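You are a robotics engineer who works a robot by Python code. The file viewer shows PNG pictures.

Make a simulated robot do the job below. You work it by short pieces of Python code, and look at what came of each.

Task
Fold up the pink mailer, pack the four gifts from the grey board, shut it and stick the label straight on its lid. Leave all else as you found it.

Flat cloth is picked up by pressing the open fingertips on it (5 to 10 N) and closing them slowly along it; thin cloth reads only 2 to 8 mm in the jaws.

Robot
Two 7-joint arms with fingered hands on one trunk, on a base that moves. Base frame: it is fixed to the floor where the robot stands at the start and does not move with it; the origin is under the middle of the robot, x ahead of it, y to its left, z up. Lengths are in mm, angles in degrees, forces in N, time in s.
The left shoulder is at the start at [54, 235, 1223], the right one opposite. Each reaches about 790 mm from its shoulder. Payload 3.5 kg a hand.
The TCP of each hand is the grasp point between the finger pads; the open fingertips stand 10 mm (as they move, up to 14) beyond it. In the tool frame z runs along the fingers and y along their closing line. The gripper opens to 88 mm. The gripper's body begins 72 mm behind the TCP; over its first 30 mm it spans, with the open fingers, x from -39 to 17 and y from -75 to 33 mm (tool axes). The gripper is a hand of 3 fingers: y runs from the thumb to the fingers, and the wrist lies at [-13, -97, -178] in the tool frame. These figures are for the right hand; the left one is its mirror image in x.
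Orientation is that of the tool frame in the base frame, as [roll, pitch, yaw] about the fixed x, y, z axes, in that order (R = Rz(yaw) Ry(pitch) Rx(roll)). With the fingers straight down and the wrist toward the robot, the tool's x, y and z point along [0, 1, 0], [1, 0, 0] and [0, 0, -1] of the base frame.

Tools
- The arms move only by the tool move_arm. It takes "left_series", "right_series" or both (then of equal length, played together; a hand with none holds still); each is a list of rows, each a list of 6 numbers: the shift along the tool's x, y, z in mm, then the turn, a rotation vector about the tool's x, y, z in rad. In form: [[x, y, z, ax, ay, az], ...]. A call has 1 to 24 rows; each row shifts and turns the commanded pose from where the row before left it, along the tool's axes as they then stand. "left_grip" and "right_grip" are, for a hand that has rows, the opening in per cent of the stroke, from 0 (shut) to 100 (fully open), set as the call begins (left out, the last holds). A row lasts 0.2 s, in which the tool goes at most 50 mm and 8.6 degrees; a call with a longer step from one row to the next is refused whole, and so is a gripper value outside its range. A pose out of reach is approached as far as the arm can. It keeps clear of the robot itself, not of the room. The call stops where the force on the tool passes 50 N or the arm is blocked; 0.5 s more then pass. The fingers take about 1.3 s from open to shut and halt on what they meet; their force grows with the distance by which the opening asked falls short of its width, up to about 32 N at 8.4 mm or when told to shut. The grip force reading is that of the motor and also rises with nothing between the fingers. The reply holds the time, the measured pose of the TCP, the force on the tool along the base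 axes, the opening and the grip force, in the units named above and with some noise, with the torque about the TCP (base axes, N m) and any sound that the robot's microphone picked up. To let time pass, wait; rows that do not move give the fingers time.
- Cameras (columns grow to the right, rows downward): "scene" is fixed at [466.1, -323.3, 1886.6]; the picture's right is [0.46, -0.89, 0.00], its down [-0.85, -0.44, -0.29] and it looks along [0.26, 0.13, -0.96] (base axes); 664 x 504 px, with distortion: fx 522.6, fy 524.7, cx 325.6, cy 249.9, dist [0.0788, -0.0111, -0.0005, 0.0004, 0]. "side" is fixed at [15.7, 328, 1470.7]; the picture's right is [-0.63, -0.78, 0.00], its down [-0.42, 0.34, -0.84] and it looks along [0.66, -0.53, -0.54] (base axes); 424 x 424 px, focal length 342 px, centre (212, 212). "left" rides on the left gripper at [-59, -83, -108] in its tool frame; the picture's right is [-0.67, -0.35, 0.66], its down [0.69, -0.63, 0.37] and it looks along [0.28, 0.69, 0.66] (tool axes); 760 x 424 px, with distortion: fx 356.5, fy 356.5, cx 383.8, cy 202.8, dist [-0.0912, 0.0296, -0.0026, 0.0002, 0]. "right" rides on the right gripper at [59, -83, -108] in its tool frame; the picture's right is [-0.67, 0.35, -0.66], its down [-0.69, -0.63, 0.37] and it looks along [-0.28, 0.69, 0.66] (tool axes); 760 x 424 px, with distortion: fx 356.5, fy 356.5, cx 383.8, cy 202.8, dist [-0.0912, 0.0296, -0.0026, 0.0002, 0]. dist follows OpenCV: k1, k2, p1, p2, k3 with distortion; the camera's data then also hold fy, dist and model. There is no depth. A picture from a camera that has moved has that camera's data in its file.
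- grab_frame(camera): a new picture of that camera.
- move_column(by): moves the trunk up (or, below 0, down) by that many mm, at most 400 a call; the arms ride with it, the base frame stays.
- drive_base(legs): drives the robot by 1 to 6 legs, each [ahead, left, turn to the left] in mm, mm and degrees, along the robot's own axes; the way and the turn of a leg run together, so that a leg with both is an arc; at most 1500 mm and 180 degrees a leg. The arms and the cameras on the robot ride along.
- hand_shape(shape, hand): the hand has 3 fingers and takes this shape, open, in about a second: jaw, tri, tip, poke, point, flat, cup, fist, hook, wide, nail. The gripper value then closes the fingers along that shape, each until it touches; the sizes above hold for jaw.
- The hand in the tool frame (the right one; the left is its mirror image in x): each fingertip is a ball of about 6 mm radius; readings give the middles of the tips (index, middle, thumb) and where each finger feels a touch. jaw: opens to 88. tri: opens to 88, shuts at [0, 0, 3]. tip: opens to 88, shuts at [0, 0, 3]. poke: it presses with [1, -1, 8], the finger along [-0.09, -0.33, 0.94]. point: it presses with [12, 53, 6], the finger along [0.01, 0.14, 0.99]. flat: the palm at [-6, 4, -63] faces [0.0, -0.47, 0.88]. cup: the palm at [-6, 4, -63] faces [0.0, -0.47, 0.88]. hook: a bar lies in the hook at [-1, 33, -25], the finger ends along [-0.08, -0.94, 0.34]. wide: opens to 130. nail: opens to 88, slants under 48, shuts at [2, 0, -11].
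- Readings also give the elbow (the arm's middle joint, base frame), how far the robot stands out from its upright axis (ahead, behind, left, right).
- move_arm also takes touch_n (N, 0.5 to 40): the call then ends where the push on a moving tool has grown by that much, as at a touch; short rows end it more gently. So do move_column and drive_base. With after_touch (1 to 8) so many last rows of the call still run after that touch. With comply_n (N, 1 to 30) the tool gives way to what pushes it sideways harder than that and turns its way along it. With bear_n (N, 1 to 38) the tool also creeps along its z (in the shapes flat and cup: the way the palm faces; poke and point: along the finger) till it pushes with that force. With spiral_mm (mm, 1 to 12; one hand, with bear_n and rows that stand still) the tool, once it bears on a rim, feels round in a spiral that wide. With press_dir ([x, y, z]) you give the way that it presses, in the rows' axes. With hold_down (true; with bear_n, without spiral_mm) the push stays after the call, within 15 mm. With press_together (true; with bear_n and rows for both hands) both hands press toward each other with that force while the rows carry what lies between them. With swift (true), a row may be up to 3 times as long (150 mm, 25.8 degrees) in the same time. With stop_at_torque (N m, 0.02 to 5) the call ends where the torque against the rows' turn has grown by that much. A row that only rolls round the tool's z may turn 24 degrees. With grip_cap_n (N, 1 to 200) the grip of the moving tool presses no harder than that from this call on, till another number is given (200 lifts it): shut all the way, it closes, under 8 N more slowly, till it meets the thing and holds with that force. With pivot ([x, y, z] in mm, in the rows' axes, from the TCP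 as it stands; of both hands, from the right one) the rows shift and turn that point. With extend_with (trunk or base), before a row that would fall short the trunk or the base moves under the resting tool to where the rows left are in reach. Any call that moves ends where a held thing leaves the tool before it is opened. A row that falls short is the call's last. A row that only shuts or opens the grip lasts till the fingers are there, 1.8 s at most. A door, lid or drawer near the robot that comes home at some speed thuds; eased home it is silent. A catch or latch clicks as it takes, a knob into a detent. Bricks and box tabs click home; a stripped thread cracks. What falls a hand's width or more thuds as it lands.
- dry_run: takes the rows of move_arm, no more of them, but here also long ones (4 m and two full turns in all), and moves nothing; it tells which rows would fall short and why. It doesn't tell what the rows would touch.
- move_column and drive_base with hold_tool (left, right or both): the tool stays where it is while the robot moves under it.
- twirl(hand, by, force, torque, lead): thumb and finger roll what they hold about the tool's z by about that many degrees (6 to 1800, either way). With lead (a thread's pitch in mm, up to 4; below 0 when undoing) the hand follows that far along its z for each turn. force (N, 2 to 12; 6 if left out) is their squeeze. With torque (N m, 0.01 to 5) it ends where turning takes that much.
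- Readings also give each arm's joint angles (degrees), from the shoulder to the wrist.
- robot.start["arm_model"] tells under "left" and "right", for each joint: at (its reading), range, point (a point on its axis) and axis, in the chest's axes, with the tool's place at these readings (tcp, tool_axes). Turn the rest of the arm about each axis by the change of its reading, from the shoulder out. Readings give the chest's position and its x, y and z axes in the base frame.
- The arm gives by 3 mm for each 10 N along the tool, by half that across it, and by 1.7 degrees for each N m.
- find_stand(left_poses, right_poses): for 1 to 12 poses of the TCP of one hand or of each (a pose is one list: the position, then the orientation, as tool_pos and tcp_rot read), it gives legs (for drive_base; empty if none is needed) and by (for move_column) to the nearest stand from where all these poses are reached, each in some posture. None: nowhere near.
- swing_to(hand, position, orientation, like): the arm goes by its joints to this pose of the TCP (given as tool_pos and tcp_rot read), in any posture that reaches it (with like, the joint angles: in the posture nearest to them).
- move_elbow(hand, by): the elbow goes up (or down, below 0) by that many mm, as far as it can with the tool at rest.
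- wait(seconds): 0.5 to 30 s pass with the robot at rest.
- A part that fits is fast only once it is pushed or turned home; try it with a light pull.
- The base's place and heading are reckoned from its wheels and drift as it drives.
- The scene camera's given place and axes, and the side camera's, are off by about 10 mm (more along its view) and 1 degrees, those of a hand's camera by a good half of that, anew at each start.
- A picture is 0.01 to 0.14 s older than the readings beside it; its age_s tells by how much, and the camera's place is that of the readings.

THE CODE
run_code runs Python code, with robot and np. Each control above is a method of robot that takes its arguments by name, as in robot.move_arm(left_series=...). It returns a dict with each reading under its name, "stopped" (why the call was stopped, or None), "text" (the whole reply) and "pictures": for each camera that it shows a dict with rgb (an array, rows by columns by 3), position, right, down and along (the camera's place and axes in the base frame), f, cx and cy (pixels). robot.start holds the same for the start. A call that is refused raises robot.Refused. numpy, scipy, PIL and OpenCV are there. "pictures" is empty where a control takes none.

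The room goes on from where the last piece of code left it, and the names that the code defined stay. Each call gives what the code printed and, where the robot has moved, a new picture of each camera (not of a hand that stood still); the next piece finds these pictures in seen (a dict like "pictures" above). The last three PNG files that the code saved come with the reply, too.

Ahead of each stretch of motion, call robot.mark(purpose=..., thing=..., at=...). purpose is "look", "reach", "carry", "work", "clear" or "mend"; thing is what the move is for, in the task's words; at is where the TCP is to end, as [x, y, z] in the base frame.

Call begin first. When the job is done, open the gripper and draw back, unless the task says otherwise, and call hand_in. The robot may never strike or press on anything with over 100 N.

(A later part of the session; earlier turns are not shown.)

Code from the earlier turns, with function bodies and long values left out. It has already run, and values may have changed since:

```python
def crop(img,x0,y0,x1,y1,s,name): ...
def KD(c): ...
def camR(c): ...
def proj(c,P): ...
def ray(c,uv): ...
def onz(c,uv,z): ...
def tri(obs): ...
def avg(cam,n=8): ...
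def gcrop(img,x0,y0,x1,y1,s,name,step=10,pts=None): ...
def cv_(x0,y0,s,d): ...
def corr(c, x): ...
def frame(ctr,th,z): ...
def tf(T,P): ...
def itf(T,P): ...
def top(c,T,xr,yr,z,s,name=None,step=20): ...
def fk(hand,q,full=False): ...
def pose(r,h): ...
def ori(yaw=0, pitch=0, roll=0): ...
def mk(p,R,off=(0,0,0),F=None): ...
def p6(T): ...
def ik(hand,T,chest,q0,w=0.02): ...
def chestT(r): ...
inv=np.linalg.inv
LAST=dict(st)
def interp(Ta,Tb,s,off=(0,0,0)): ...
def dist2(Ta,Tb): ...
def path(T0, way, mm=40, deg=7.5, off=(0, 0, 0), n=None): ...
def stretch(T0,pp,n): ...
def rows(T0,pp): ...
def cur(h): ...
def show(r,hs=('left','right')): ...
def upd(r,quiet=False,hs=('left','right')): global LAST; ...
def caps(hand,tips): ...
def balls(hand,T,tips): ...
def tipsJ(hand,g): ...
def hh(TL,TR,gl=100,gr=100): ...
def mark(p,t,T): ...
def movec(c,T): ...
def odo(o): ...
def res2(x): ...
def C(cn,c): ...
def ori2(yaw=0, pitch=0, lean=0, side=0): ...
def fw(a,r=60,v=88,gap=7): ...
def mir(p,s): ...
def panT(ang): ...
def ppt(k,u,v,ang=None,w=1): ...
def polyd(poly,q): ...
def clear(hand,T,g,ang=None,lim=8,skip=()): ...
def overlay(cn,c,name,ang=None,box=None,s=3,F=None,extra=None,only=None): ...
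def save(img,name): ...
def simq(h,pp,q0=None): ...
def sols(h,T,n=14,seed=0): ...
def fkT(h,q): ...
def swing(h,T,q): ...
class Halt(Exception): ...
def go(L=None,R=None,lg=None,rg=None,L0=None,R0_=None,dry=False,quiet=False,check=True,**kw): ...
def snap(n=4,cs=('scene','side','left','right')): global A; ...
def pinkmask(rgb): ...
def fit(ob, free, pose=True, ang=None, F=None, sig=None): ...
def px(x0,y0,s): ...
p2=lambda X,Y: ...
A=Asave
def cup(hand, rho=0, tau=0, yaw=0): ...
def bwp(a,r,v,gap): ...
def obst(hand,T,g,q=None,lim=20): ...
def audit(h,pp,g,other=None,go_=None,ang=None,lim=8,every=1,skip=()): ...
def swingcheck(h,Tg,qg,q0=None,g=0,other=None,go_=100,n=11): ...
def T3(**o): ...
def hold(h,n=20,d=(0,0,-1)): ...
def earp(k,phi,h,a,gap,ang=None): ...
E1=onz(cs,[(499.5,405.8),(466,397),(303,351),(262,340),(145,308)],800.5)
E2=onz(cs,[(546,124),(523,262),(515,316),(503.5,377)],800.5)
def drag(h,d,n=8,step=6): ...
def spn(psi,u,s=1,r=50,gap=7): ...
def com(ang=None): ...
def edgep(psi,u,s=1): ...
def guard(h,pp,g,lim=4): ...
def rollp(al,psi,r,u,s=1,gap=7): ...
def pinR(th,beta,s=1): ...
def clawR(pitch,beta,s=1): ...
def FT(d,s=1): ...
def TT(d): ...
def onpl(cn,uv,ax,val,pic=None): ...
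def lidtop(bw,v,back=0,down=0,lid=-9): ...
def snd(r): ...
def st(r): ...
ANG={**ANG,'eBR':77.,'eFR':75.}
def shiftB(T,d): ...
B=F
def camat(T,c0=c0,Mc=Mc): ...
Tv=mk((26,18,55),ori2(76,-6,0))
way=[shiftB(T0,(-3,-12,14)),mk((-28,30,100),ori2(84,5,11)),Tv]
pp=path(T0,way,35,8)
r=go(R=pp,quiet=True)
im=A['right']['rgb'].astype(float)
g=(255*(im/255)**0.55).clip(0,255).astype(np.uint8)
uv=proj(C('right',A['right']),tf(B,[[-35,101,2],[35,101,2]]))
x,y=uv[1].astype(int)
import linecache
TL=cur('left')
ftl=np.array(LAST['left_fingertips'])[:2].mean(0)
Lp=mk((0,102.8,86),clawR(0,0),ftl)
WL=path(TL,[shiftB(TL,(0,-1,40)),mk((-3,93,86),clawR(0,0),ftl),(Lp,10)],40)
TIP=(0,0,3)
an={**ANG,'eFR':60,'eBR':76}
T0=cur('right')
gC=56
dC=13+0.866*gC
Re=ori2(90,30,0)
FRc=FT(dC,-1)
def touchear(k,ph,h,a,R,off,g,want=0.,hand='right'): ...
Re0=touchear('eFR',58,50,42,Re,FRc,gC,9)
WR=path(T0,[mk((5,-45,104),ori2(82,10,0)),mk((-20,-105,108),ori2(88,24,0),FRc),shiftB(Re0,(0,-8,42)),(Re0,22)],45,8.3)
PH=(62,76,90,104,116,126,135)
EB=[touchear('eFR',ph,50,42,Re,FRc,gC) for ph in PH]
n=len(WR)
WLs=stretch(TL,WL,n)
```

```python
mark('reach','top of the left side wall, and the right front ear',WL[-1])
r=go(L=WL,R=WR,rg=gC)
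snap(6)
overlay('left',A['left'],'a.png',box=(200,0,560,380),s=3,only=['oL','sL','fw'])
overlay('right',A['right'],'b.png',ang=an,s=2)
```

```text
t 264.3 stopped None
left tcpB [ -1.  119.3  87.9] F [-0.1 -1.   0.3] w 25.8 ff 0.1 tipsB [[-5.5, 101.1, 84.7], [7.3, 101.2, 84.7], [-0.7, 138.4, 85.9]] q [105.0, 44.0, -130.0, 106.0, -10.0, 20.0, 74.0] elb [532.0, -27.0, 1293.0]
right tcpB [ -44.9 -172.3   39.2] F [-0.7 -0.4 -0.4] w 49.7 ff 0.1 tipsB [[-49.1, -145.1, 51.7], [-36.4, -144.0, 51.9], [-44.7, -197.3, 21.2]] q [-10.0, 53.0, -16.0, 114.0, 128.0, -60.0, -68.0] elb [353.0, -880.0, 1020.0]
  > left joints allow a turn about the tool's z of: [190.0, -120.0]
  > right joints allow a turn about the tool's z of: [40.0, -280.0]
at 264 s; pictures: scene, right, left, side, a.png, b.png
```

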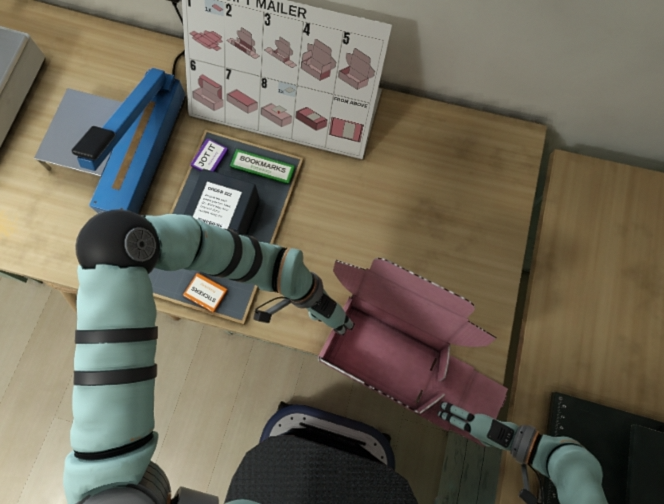

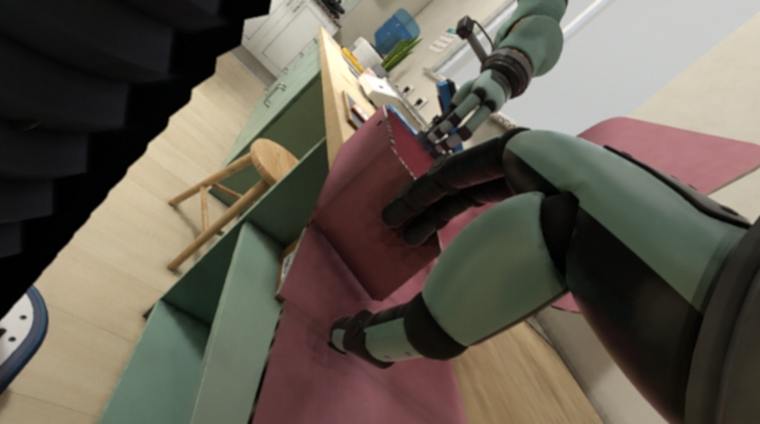

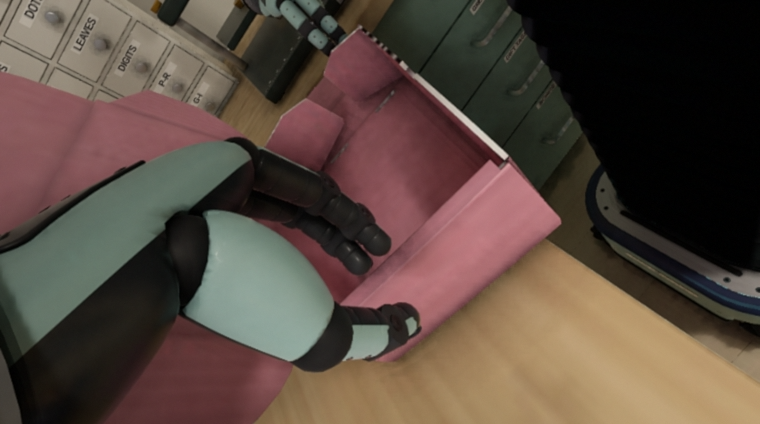

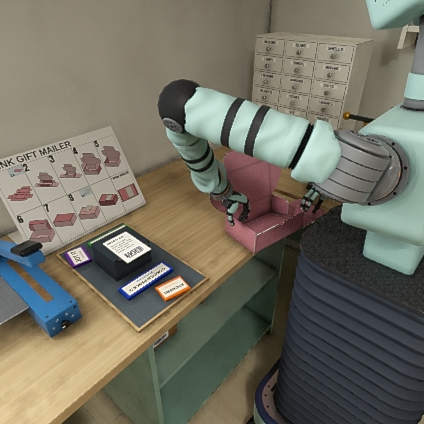

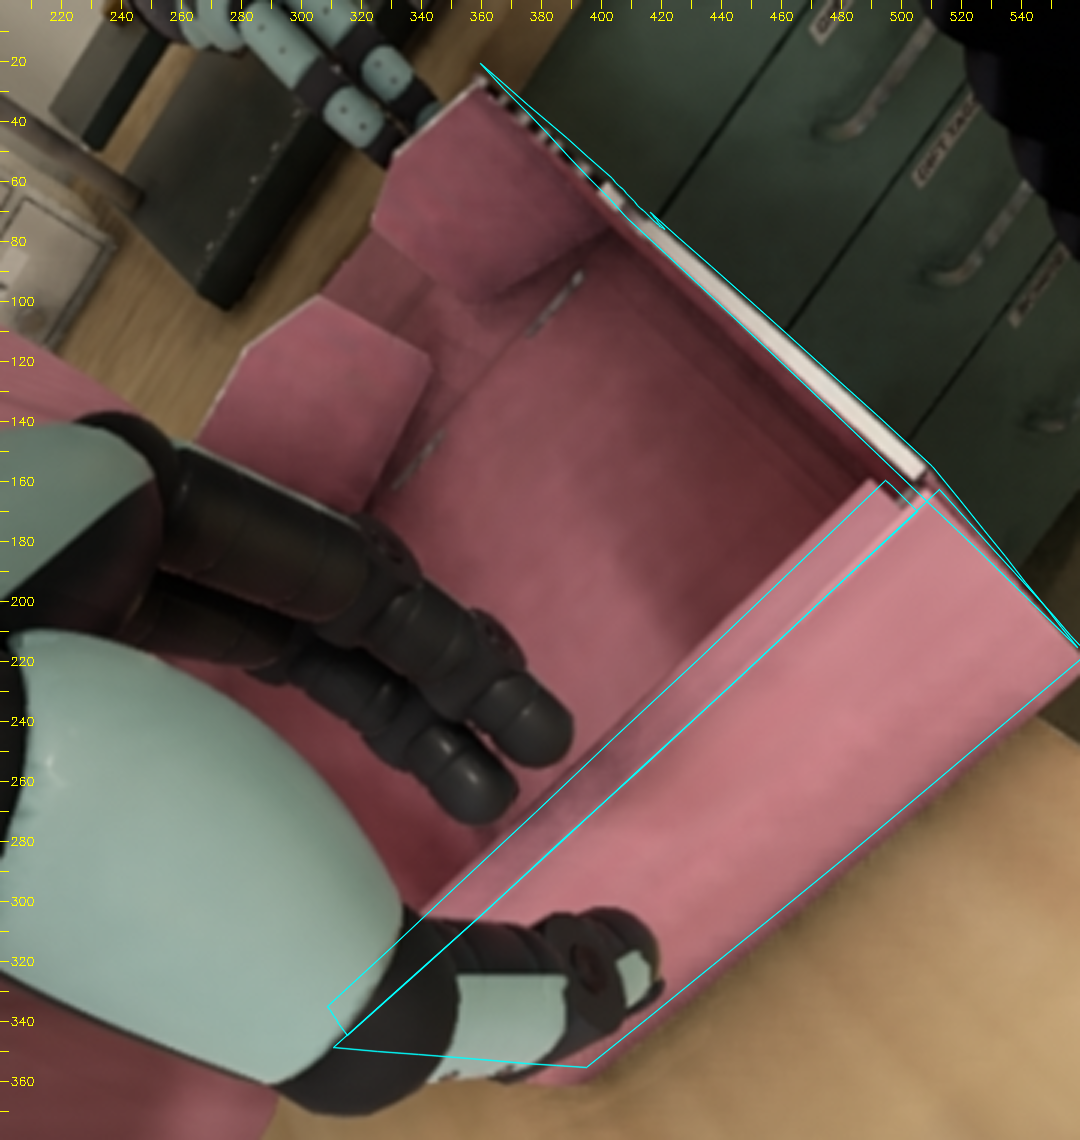

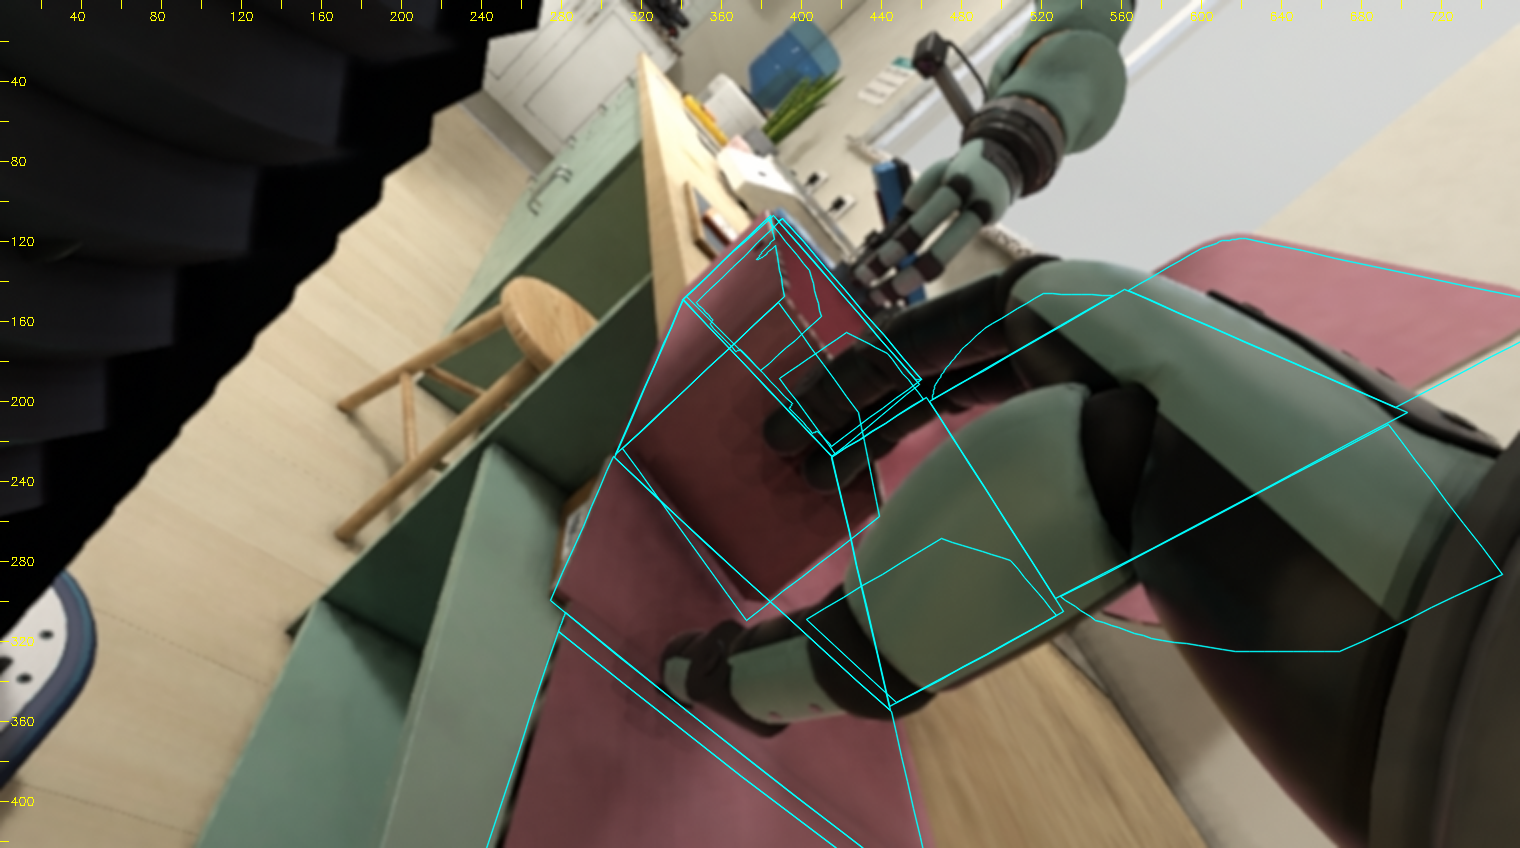

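```python
cl=C('left',A['left']); McL=inv(cur('left'))@np.block([[camR(cl).T,np.array(cl['position'])[:,None]],[np.zeros((1,3)),np.ones((1,1))]])
cprev=camat(TL,cl,McL)
gcrop(A['left']['rgb'],475,140,535,200,18,'a.png',5)
```

```text
at 264 s; pictures: a.png
```

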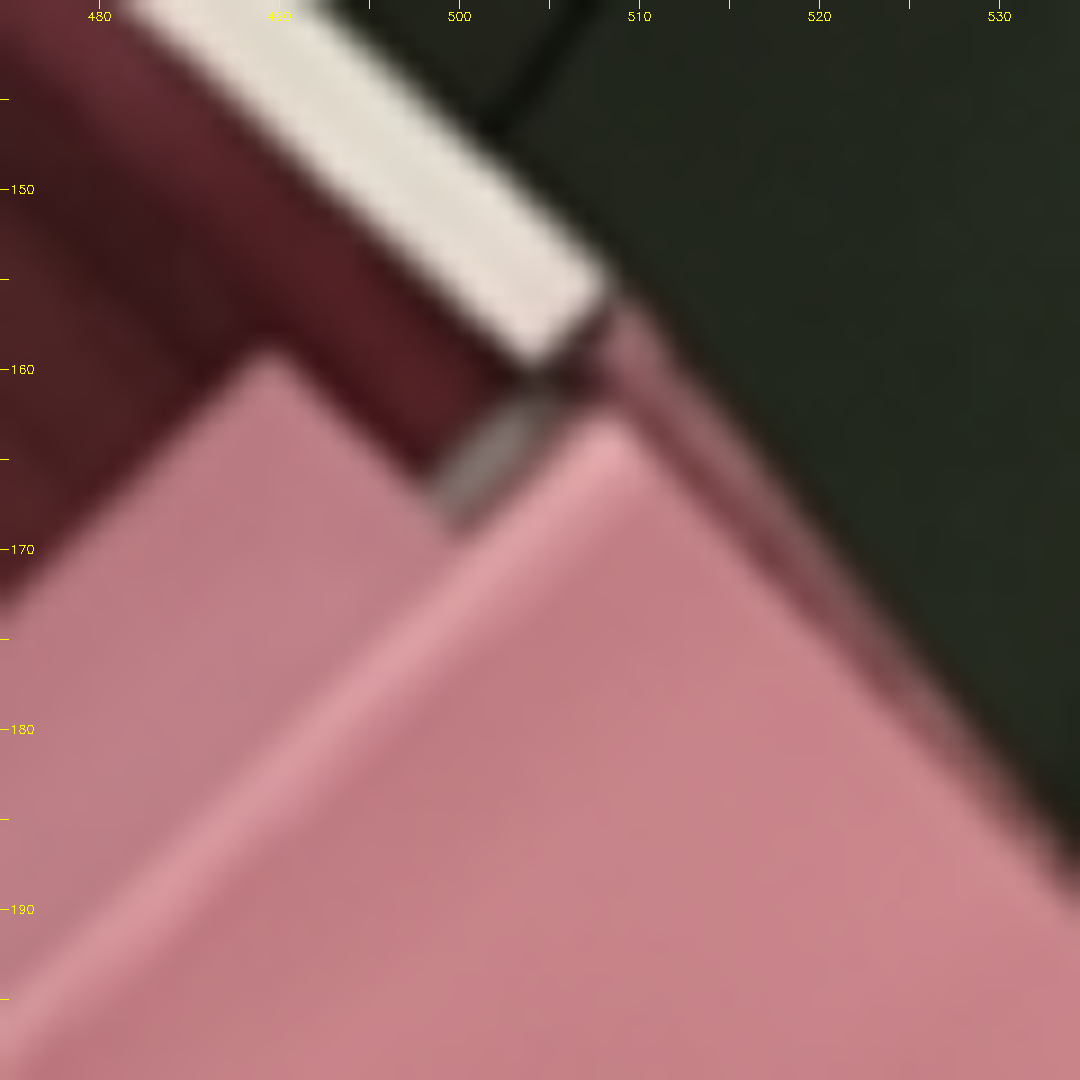

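```python
for nm,p1,p2 in [('spine inner',(372.9,71.7),(489.5,158.5)),('spine outer (at band)',(385,84.5),(499.7,169.5)),('band inner',(395.5,72.3),(508,162.3)),('band outer',(401,77.5),(511,166)),('fw top inner',(393,71.3),(504,160)),('fw top outer',(399,64.3),(508.5,155))]:
    P_,e=tri([(cprev,np.array(p1)),(cl,np.array(p2))]); print(nm,np.round(itf(B,P_),1),np.round(np.abs(e).max(),1))
```

```text
spine inner [-62.  102.1  74. ] 0.7
spine outer (at band) [-61.9 108.6  72.3] 1.2
band inner [-66.1 109.2  72.8] 0.9
band outer [-66.  110.4  71.3] 1.3
fw top inner [-65.7 106.1  71.8] 1.0
fw top outer [-68.2 105.8  71.6] 0.4
at 264 s; pictures: none, as the robot has not moved
```

```python
T0=cur('left'); T1=shiftB(T0,(0,0.4,-4))
mark('work','top of the left side wall',shiftB(T0,(0,0,-8)))
pd=[float(v) for v in T0[:3,:3].T@np.array([0,0,-1.])]
r=go(L=[T1]*5,bear_n=30,hold_down=True,press_dir=pd); snd(r)
snap(6,('left','right'))
cl2=C('left',A['left']); x,y=proj(cl2,tf(B,[[-63,105,73]]))[0].astype(int)
gcrop(A['left']['rgb'],x-30,y-30,x+30,y+30,18,'a.png',5,pts=proj(cl2,tf(B,[[-62,102.1,74],[-61.9,108.6,72.3],[-66.1,109.2,72.8],[-65.7,106.1,71.8]])))
```

```text
t 265.8 stopped None
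left tcpB [ -2.  118.6  76.5] F [-0.8 -2.8 24.8] w 24.7 ff 0.1 tipsB [[-8.1, 100.0, 73.0], [7.4, 106.1, 77.9], [-1.8, 137.6, 74.3]] q [102.0, 44.0, -129.0, 105.0, -11.0, 20.0, 72.0] elb [535.0, -24.0, 1278.0]
  > left_mean force: [-0.81, -2.17, 20.98]
  > left_still pressing with: 30
  > left_touch: [-, [6.8, 10.1, 5.0], -]
  > right_mean force: [0.1, 0.29, -0.15]
  > left joints allow a turn about the tool's z of: [180.0, -120.0]
  > heard: click, click
SOUND: ['heard: click, click']
at 266 s; pictures: scene, left, side, a.png
```

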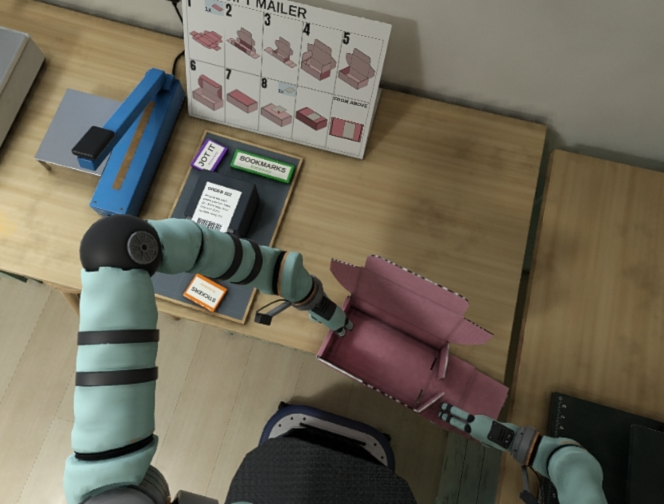

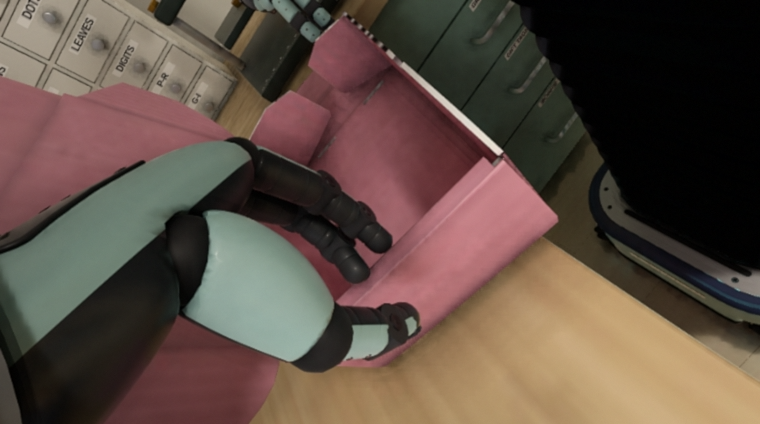

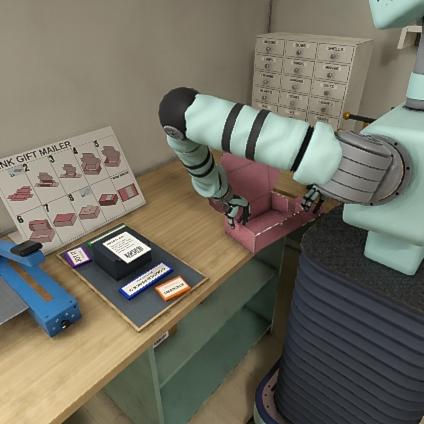

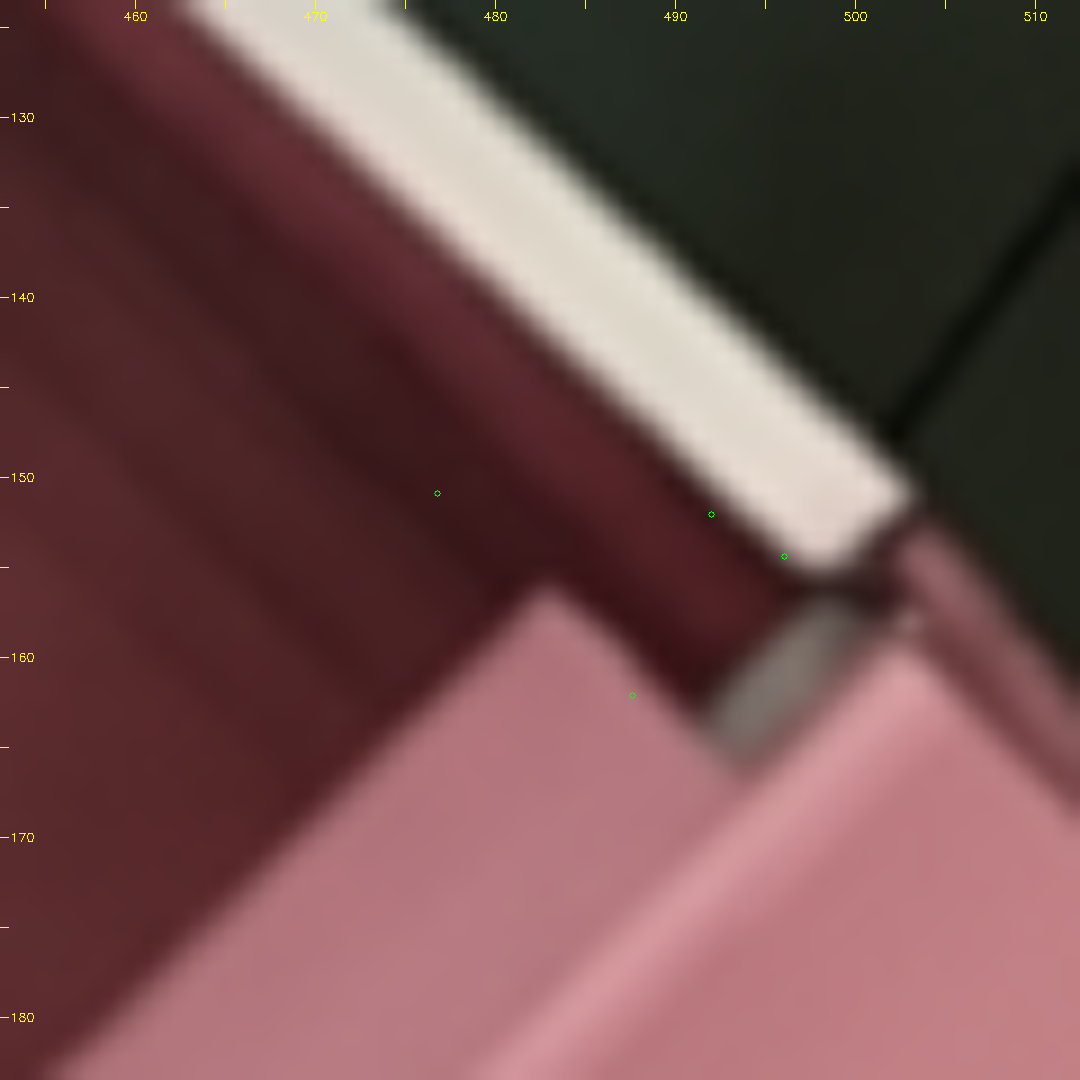

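```python
snap(6)
ANG.update(sL=88,iL=93,oL=89,eFR=60,eBR=76)
overlay('scene',A['scene'],'a.png',box=(310,245,520,450),s=6)
overlay('left',A['left'],'b.png',box=(230,0,590,380),s=3,only=['oL','sL','fw','eFR','eBR'])
gcrop(A['right']['rgb'],240,90,480,424,3,'c.png',10)
```

```text
at 266 s; pictures: a.png, b.png, c.png
```

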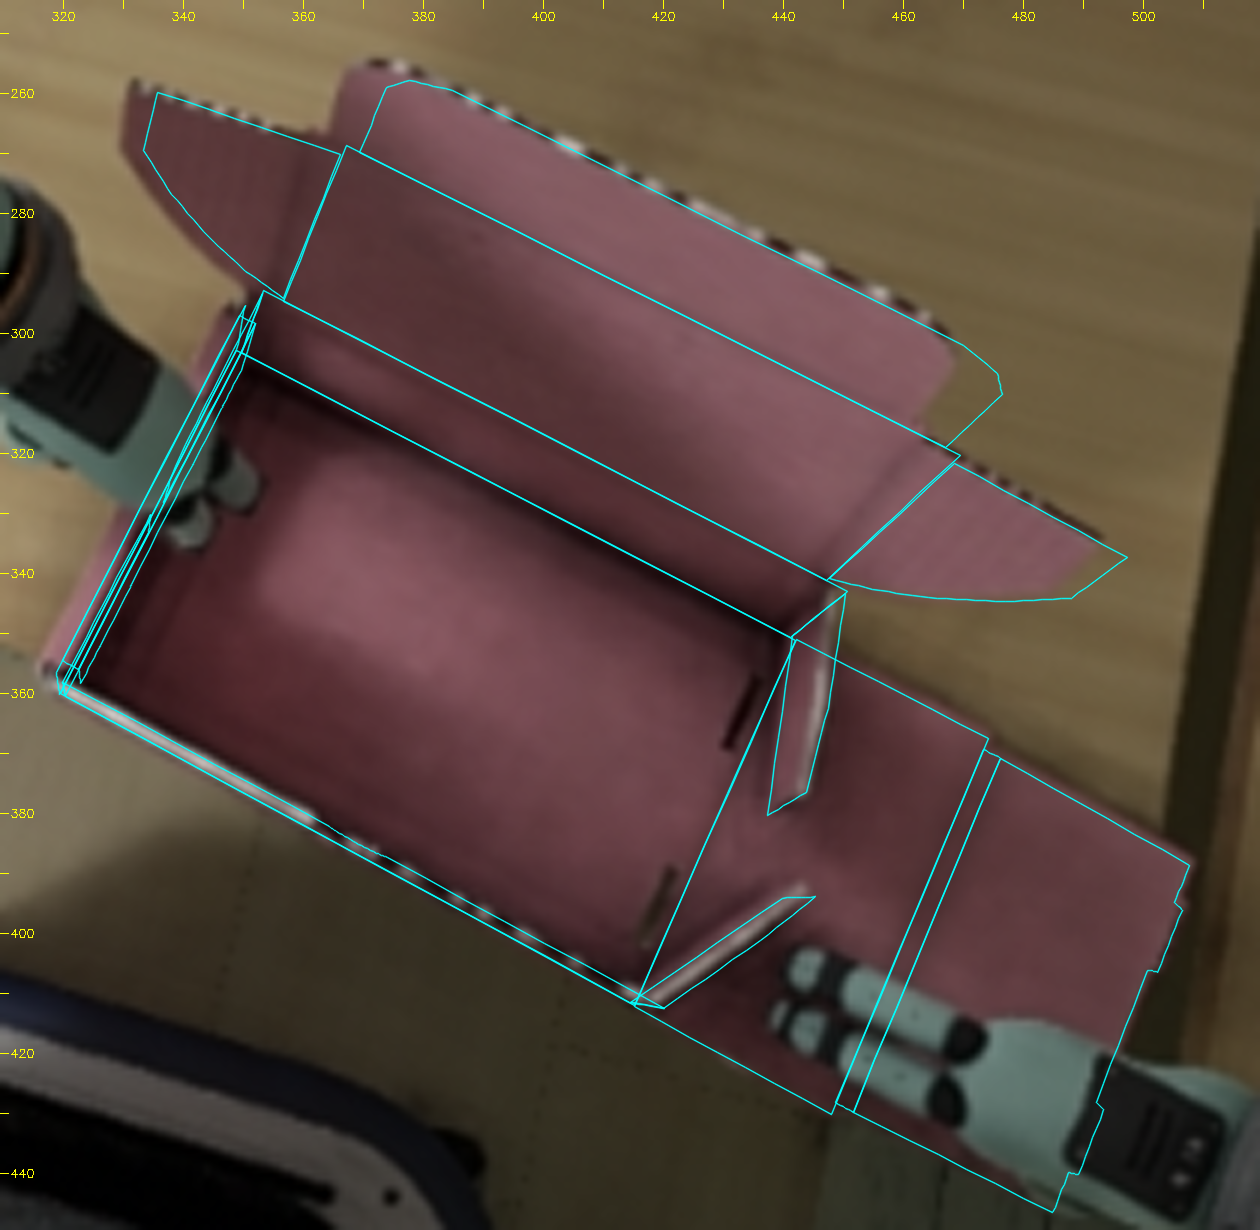

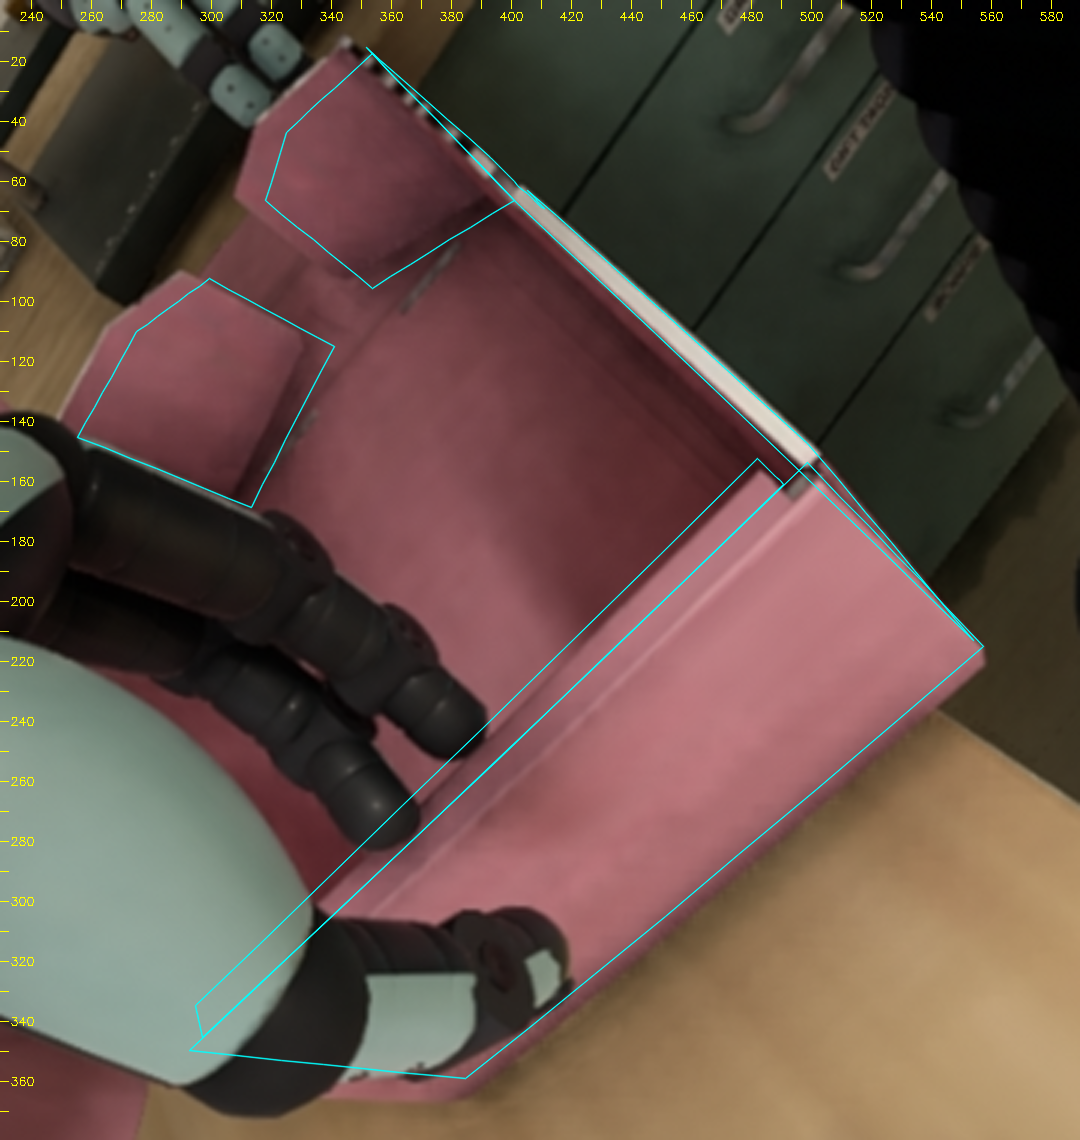

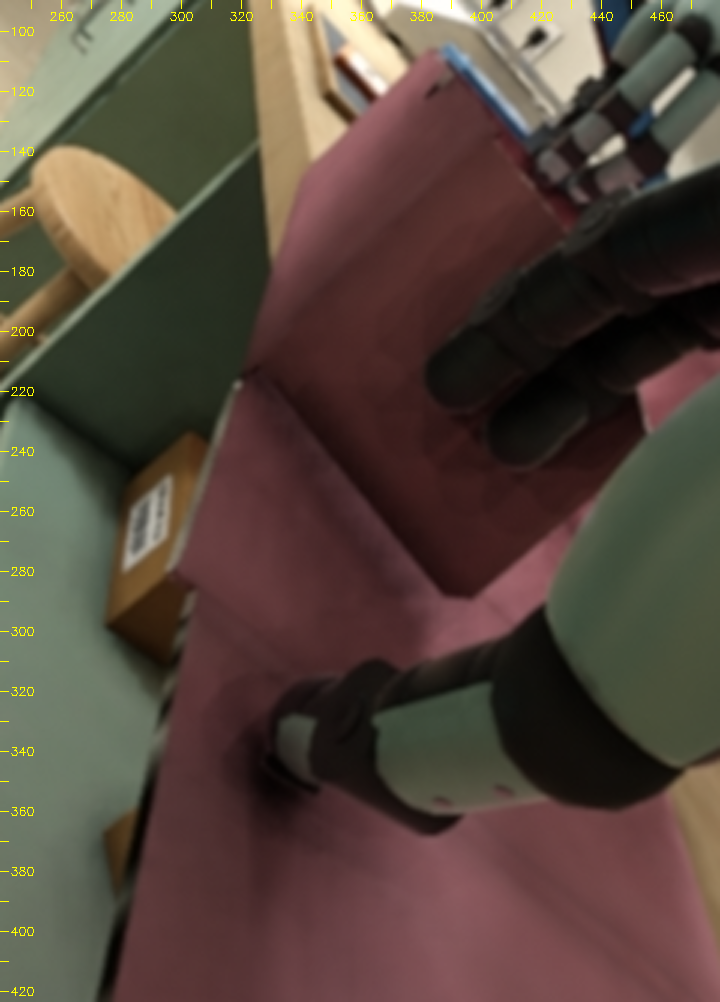

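```python
T0=cur('left'); T0c=shiftB(T0,(0,0,-8.5))
La=mk((12,30,15),clawR(0,0))
WL=path(T0c,[(shiftB(T0,(0,0,2)),12),(shiftB(T0,(0,-3,16)),16),mk((6,62,94),clawR(0,0)),mk((12,34,70),clawR(0,0)),(La,30)],40)
audit('left',WL,28,cur('right'),gC,lim=8)
mark('reach','floor of the mailer (to hold it down)',La)
r=go(L=WL,L0=T0c); snd(r)
r=hold('left',20); snd(r)
snap(6)
overlay('scene',A['scene'],'a.png',box=(310,245,520,450),s=6)
overlay('left',A['left'],'b.png',s=2,only=['floor','fw','eFR','eBR','oR','iR'])
overlay('right',A['right'],'c.png',box=(240,90,480,424),s=3,only=['floor','fw','eFR','oR','iR'])
```

```text
0 [-2, 119, 78] [('oL', 'idxD', 2.1), ('sL', 'idxD', -2.5), ('iL', 'idxD', -2.5)] [] (218, 'idxP', 'midP') [102, 44, -129, 104, -11, 20, 72] 0.0 [-102, 357, 481]
1 [-2, 116, 92] [] [] (216, 'idxP', 'midP') [105, 44, -129, 106, -10, 20, 73] 0.0 [-104, 355, 493]
2 [2, 89, 93] [] [] (191, 'idxP', 'midP') [106, 40, -129, 104, -9, 19, 76] 0.0 [-92, 333, 494]
3 [6, 62, 94] [] [] (165, 'idxP', 'midP') [107, 35, -128, 103, -7, 17, 79] 0.0 [-83, 310, 494]
4 [12, 34, 70] [] [] (136, 'idxP', 'midP') [104, 29, -127, 98, -6, 16, 80] 0.0 [-70, 286, 470]
5 [12, 32, 42] [] [] (133, 'idxP', 'midD') [100, 27, -126, 94, -6, 15, 79] 0.0 [-66, 283, 445]
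6 [12, 30, 15] [('floor', 'idxD', 3.5), ('table', 'idxD', 5.5)] [] (131, 'idxP', 'midD') [96, 25, -126, 90, -7, 15, 78] 0.0 [-65, 279, 419]
t 267.7 stopped None
left tcpB [12.7 32.9 13.2] F [ 0.1 -0.2  0.4] w 24.7 ff 0.0 tipsB [[6.2, 14.8, 9.1], [21.7, 14.4, 9.0], [13.0, 52.0, 11.3]] q [96.0, 25.0, -127.0, 92.0, -6.0, 14.0, 78.0] elb [571.0, -105.0, 1223.0]
  > left joints allow a turn about the tool's z of: [130.0, -120.0]
SOUND: []
t 268.5 stopped None
left tcpB [10.7 31.5 12.6] F [-2.6 -0.1 21.5] w 25.6 ff 0.1 tipsB [[5.9, 15.0, 9.4], [20.5, 14.2, 9.9], [11.0, 50.6, 10.6]] q [96.0, 25.0, -126.0, 91.0, -6.0, 14.0, 77.0] elb [569.0, -104.0, 1220.0]
  > left_mean force: [-0.71, -0.14, 14.83]
  > left_still pressing with: 20
  > left_touch: [[-10.0, 18.7, 10.0], [7.5, 16.0, 10.1], [-3.3, -21.2, 10.6]]
  > right_mean force: [-0.35, 0.09, -0.06]
  > left joints allow a turn about the tool's z of: [130.0, -150.0]
SOUND: []
at 268 s; pictures: scene, left, side, a.png, b.png, c.png
```

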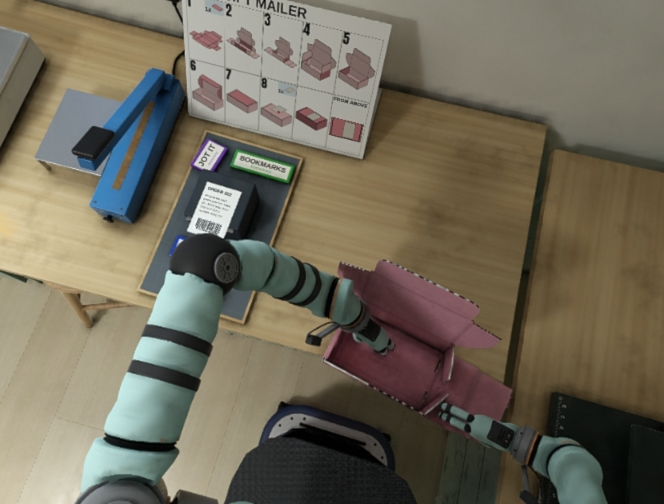

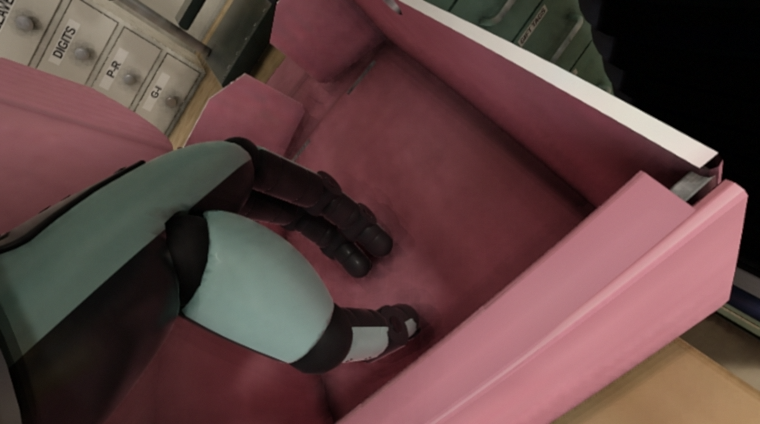

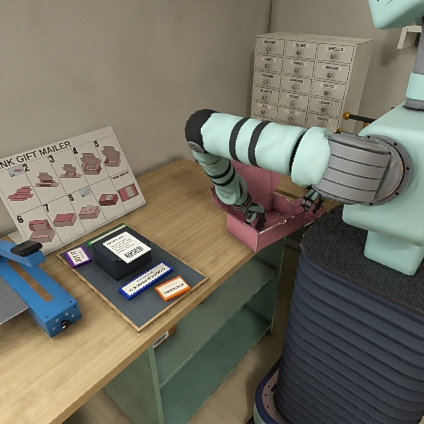

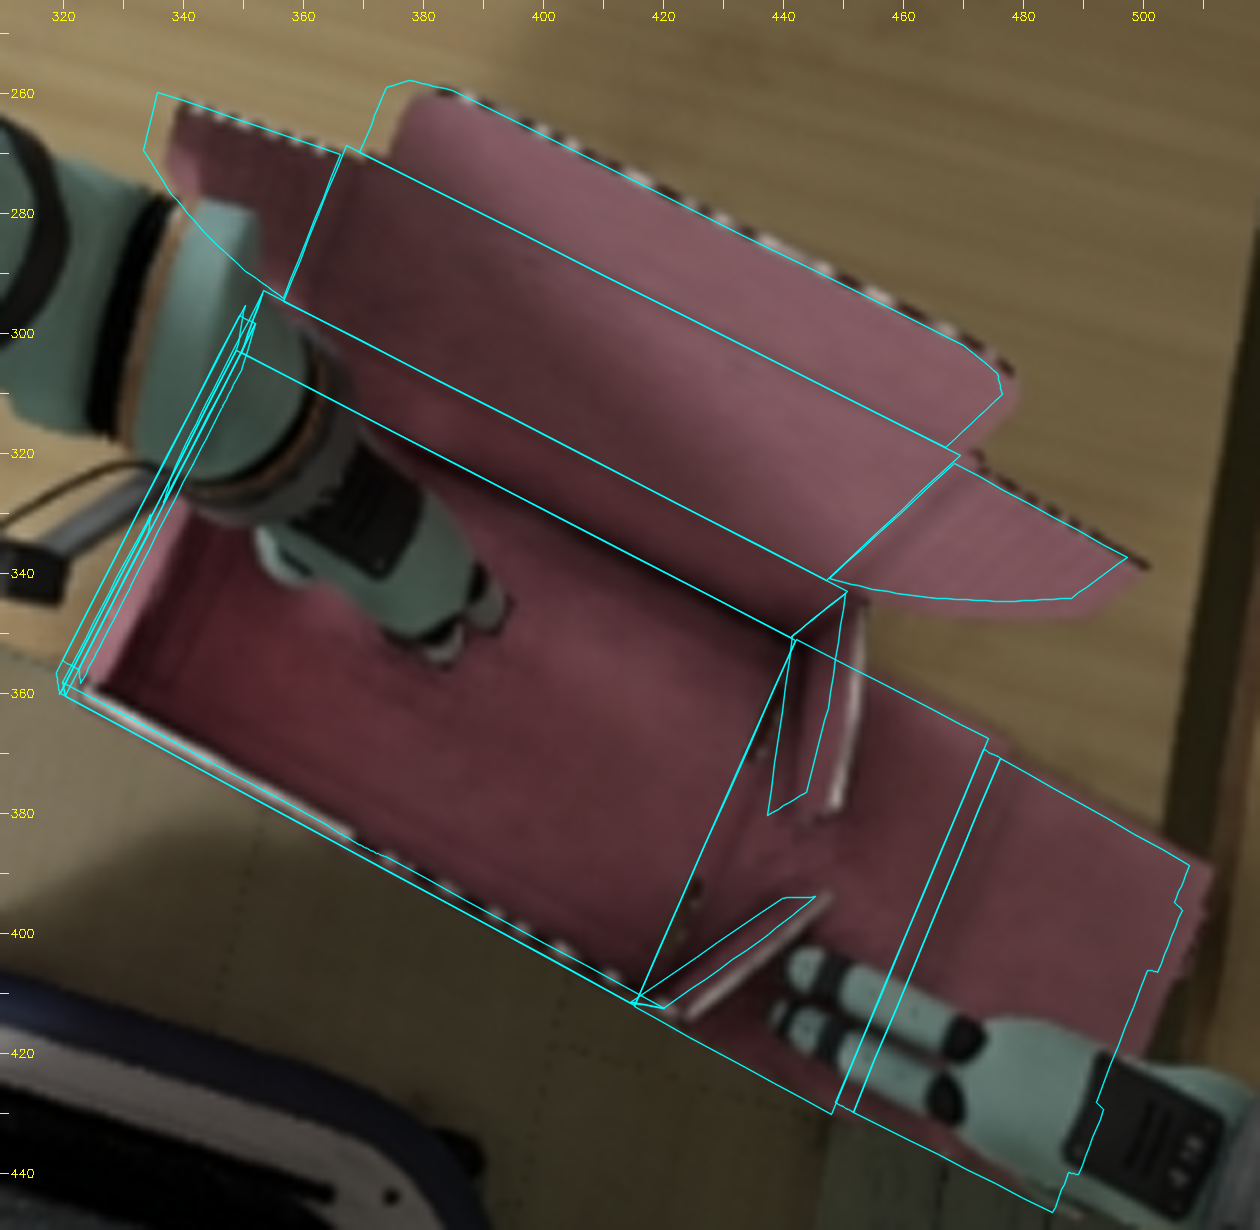

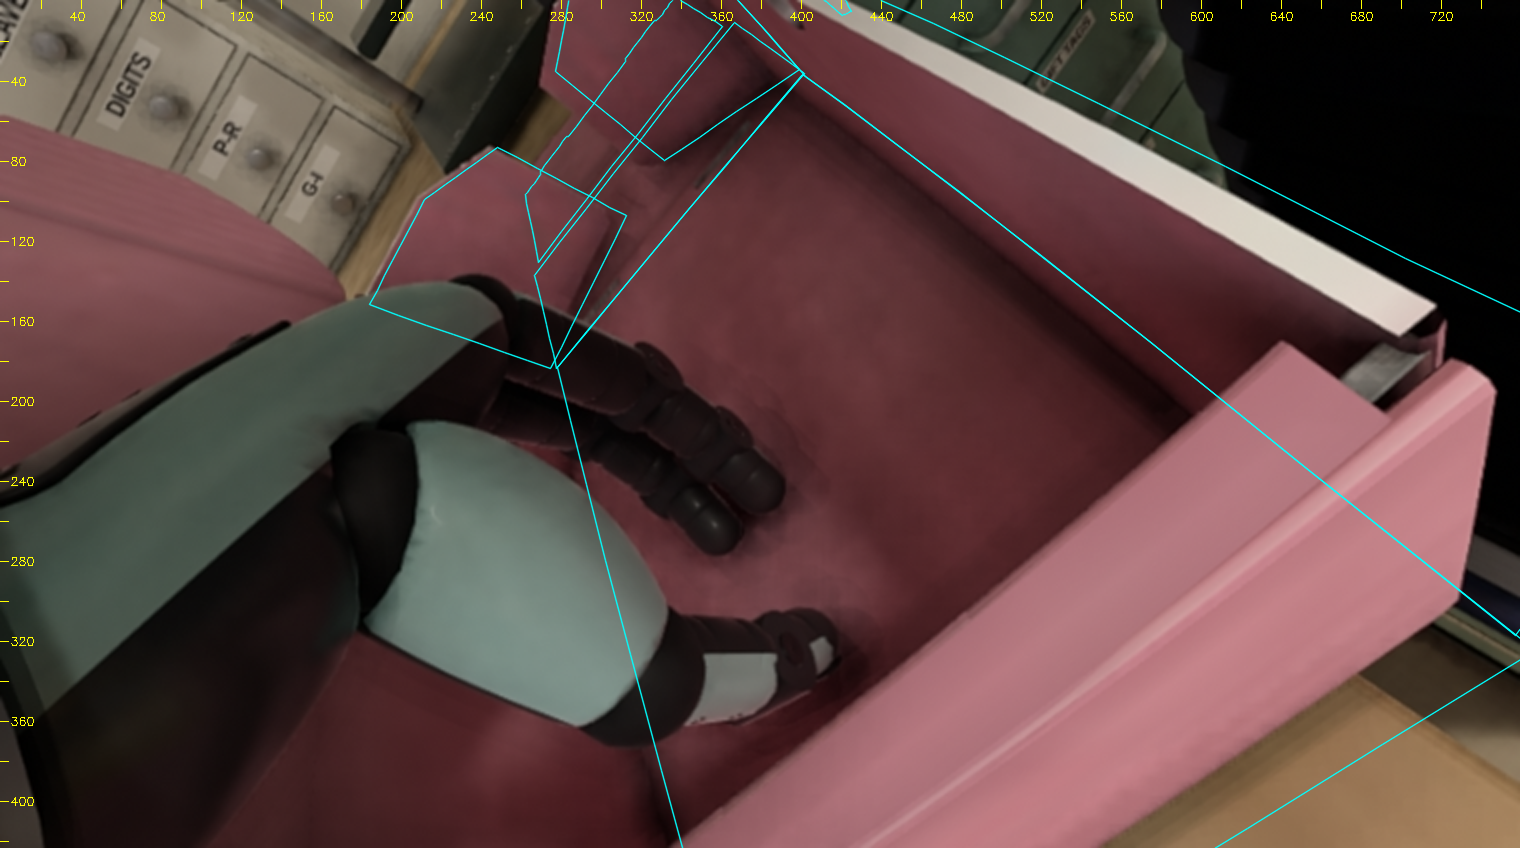

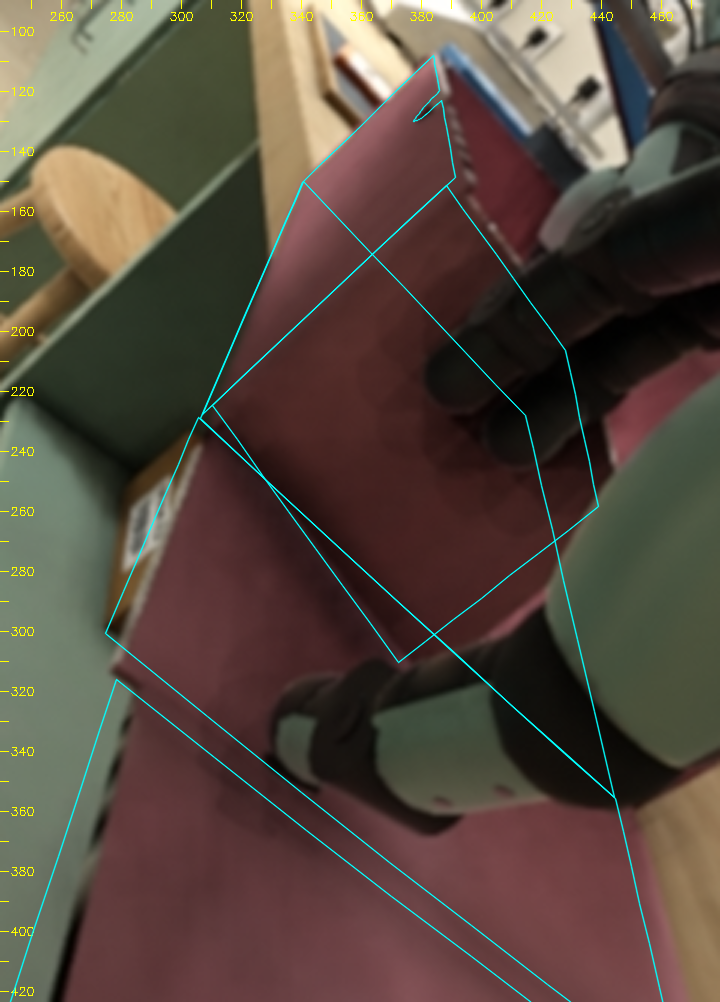

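```python
ob=[('scene','fw',(-135.3,105,1),(323.5,359.5)),('scene','iR',(60.5,-251,2),(511.5,389)),('scene','fw',(-135.3,-105,1),(423.5,414)),
    ('scene','wL',(236,157,1),(339.5,261.5)),('scene','wR',(236,-157,1),(501,339)),
    ('left','floor',(-65.5,-105,2),(387,41)),('left','oL',(-67,107,0),(729,299)),('left','fw',(-135.3,105,2),(699,167)),
    ('right','oR',(-67,-107,2),(307,237)),('right','oR',(-67,-177,2),(278,313)),('right','eFR',(-69.5,-166.5,0),(375,311)),
    ('left','eBR',(69.5,-166.5,2),(304,107)),('left','eBR',(117.5,-167,2),(246,73)),('left','eFR',(-69.5,-166.5,2),(323,82))]
a,F=fit(ob,['fw','bw','eFR','eBR','lid'])
B=F; ANG.update(a)
overlay('scene',A['scene'],'a.png',box=(310,245,520,450),s=6)
overlay('right',A['right'],'c.png',box=(240,90,480,424),s=3,only=['floor','fw','eFR','oR','iR'])
print(np.round(itf(B,E1[[0,-1]]),0) if np.ndim(E1)==2 else E1, np.round(itf(B,E2[[0,-1]]),0))
for uv in [(503.5,383),(519,246),(513,383),(527,246),(497,436),(505,440)]: print(uv,np.round(onpl('scene',uv,2,0),0))
```

```text
shift [ 2.2 -9.   0.4] {'fw': np.float64(89.0), 'bw': np.float64(83.4), 'eFR': np.float64(62.6), 'eBR': np.float64(75.8), 'lid': np.float64(-2.1)} res [[1.4, -0.1], [1.2, -0.0], [2.3, -0.8], [0.2, 0.7], [1.2, -0.2], [2.3, -1.9], [-2.0, -0.9], [5.7, 1.2], [0.3, 0.5], [-0.6, 3.2], [0.6, 6.6], [2.1, -0.7], [-0.5, -0.5], [1.6, 0.4]]
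[[  19. -240.    0.]
 [-139.  489.    0.]] [[ 653. -103.    0.]
 [  74. -227.    0.]]
(503.5, 383) [  63. -231.    0.]
(519, 246) [ 348. -156.    0.]
(513, 383) [  72. -248.    0.]
(527, 246) [ 356. -172.    0.]
(497, 436) [ -36. -255.    0.]
(505, 440) [ -35. -272.    0.]
at 268 s; pictures: a.png, c.png
```

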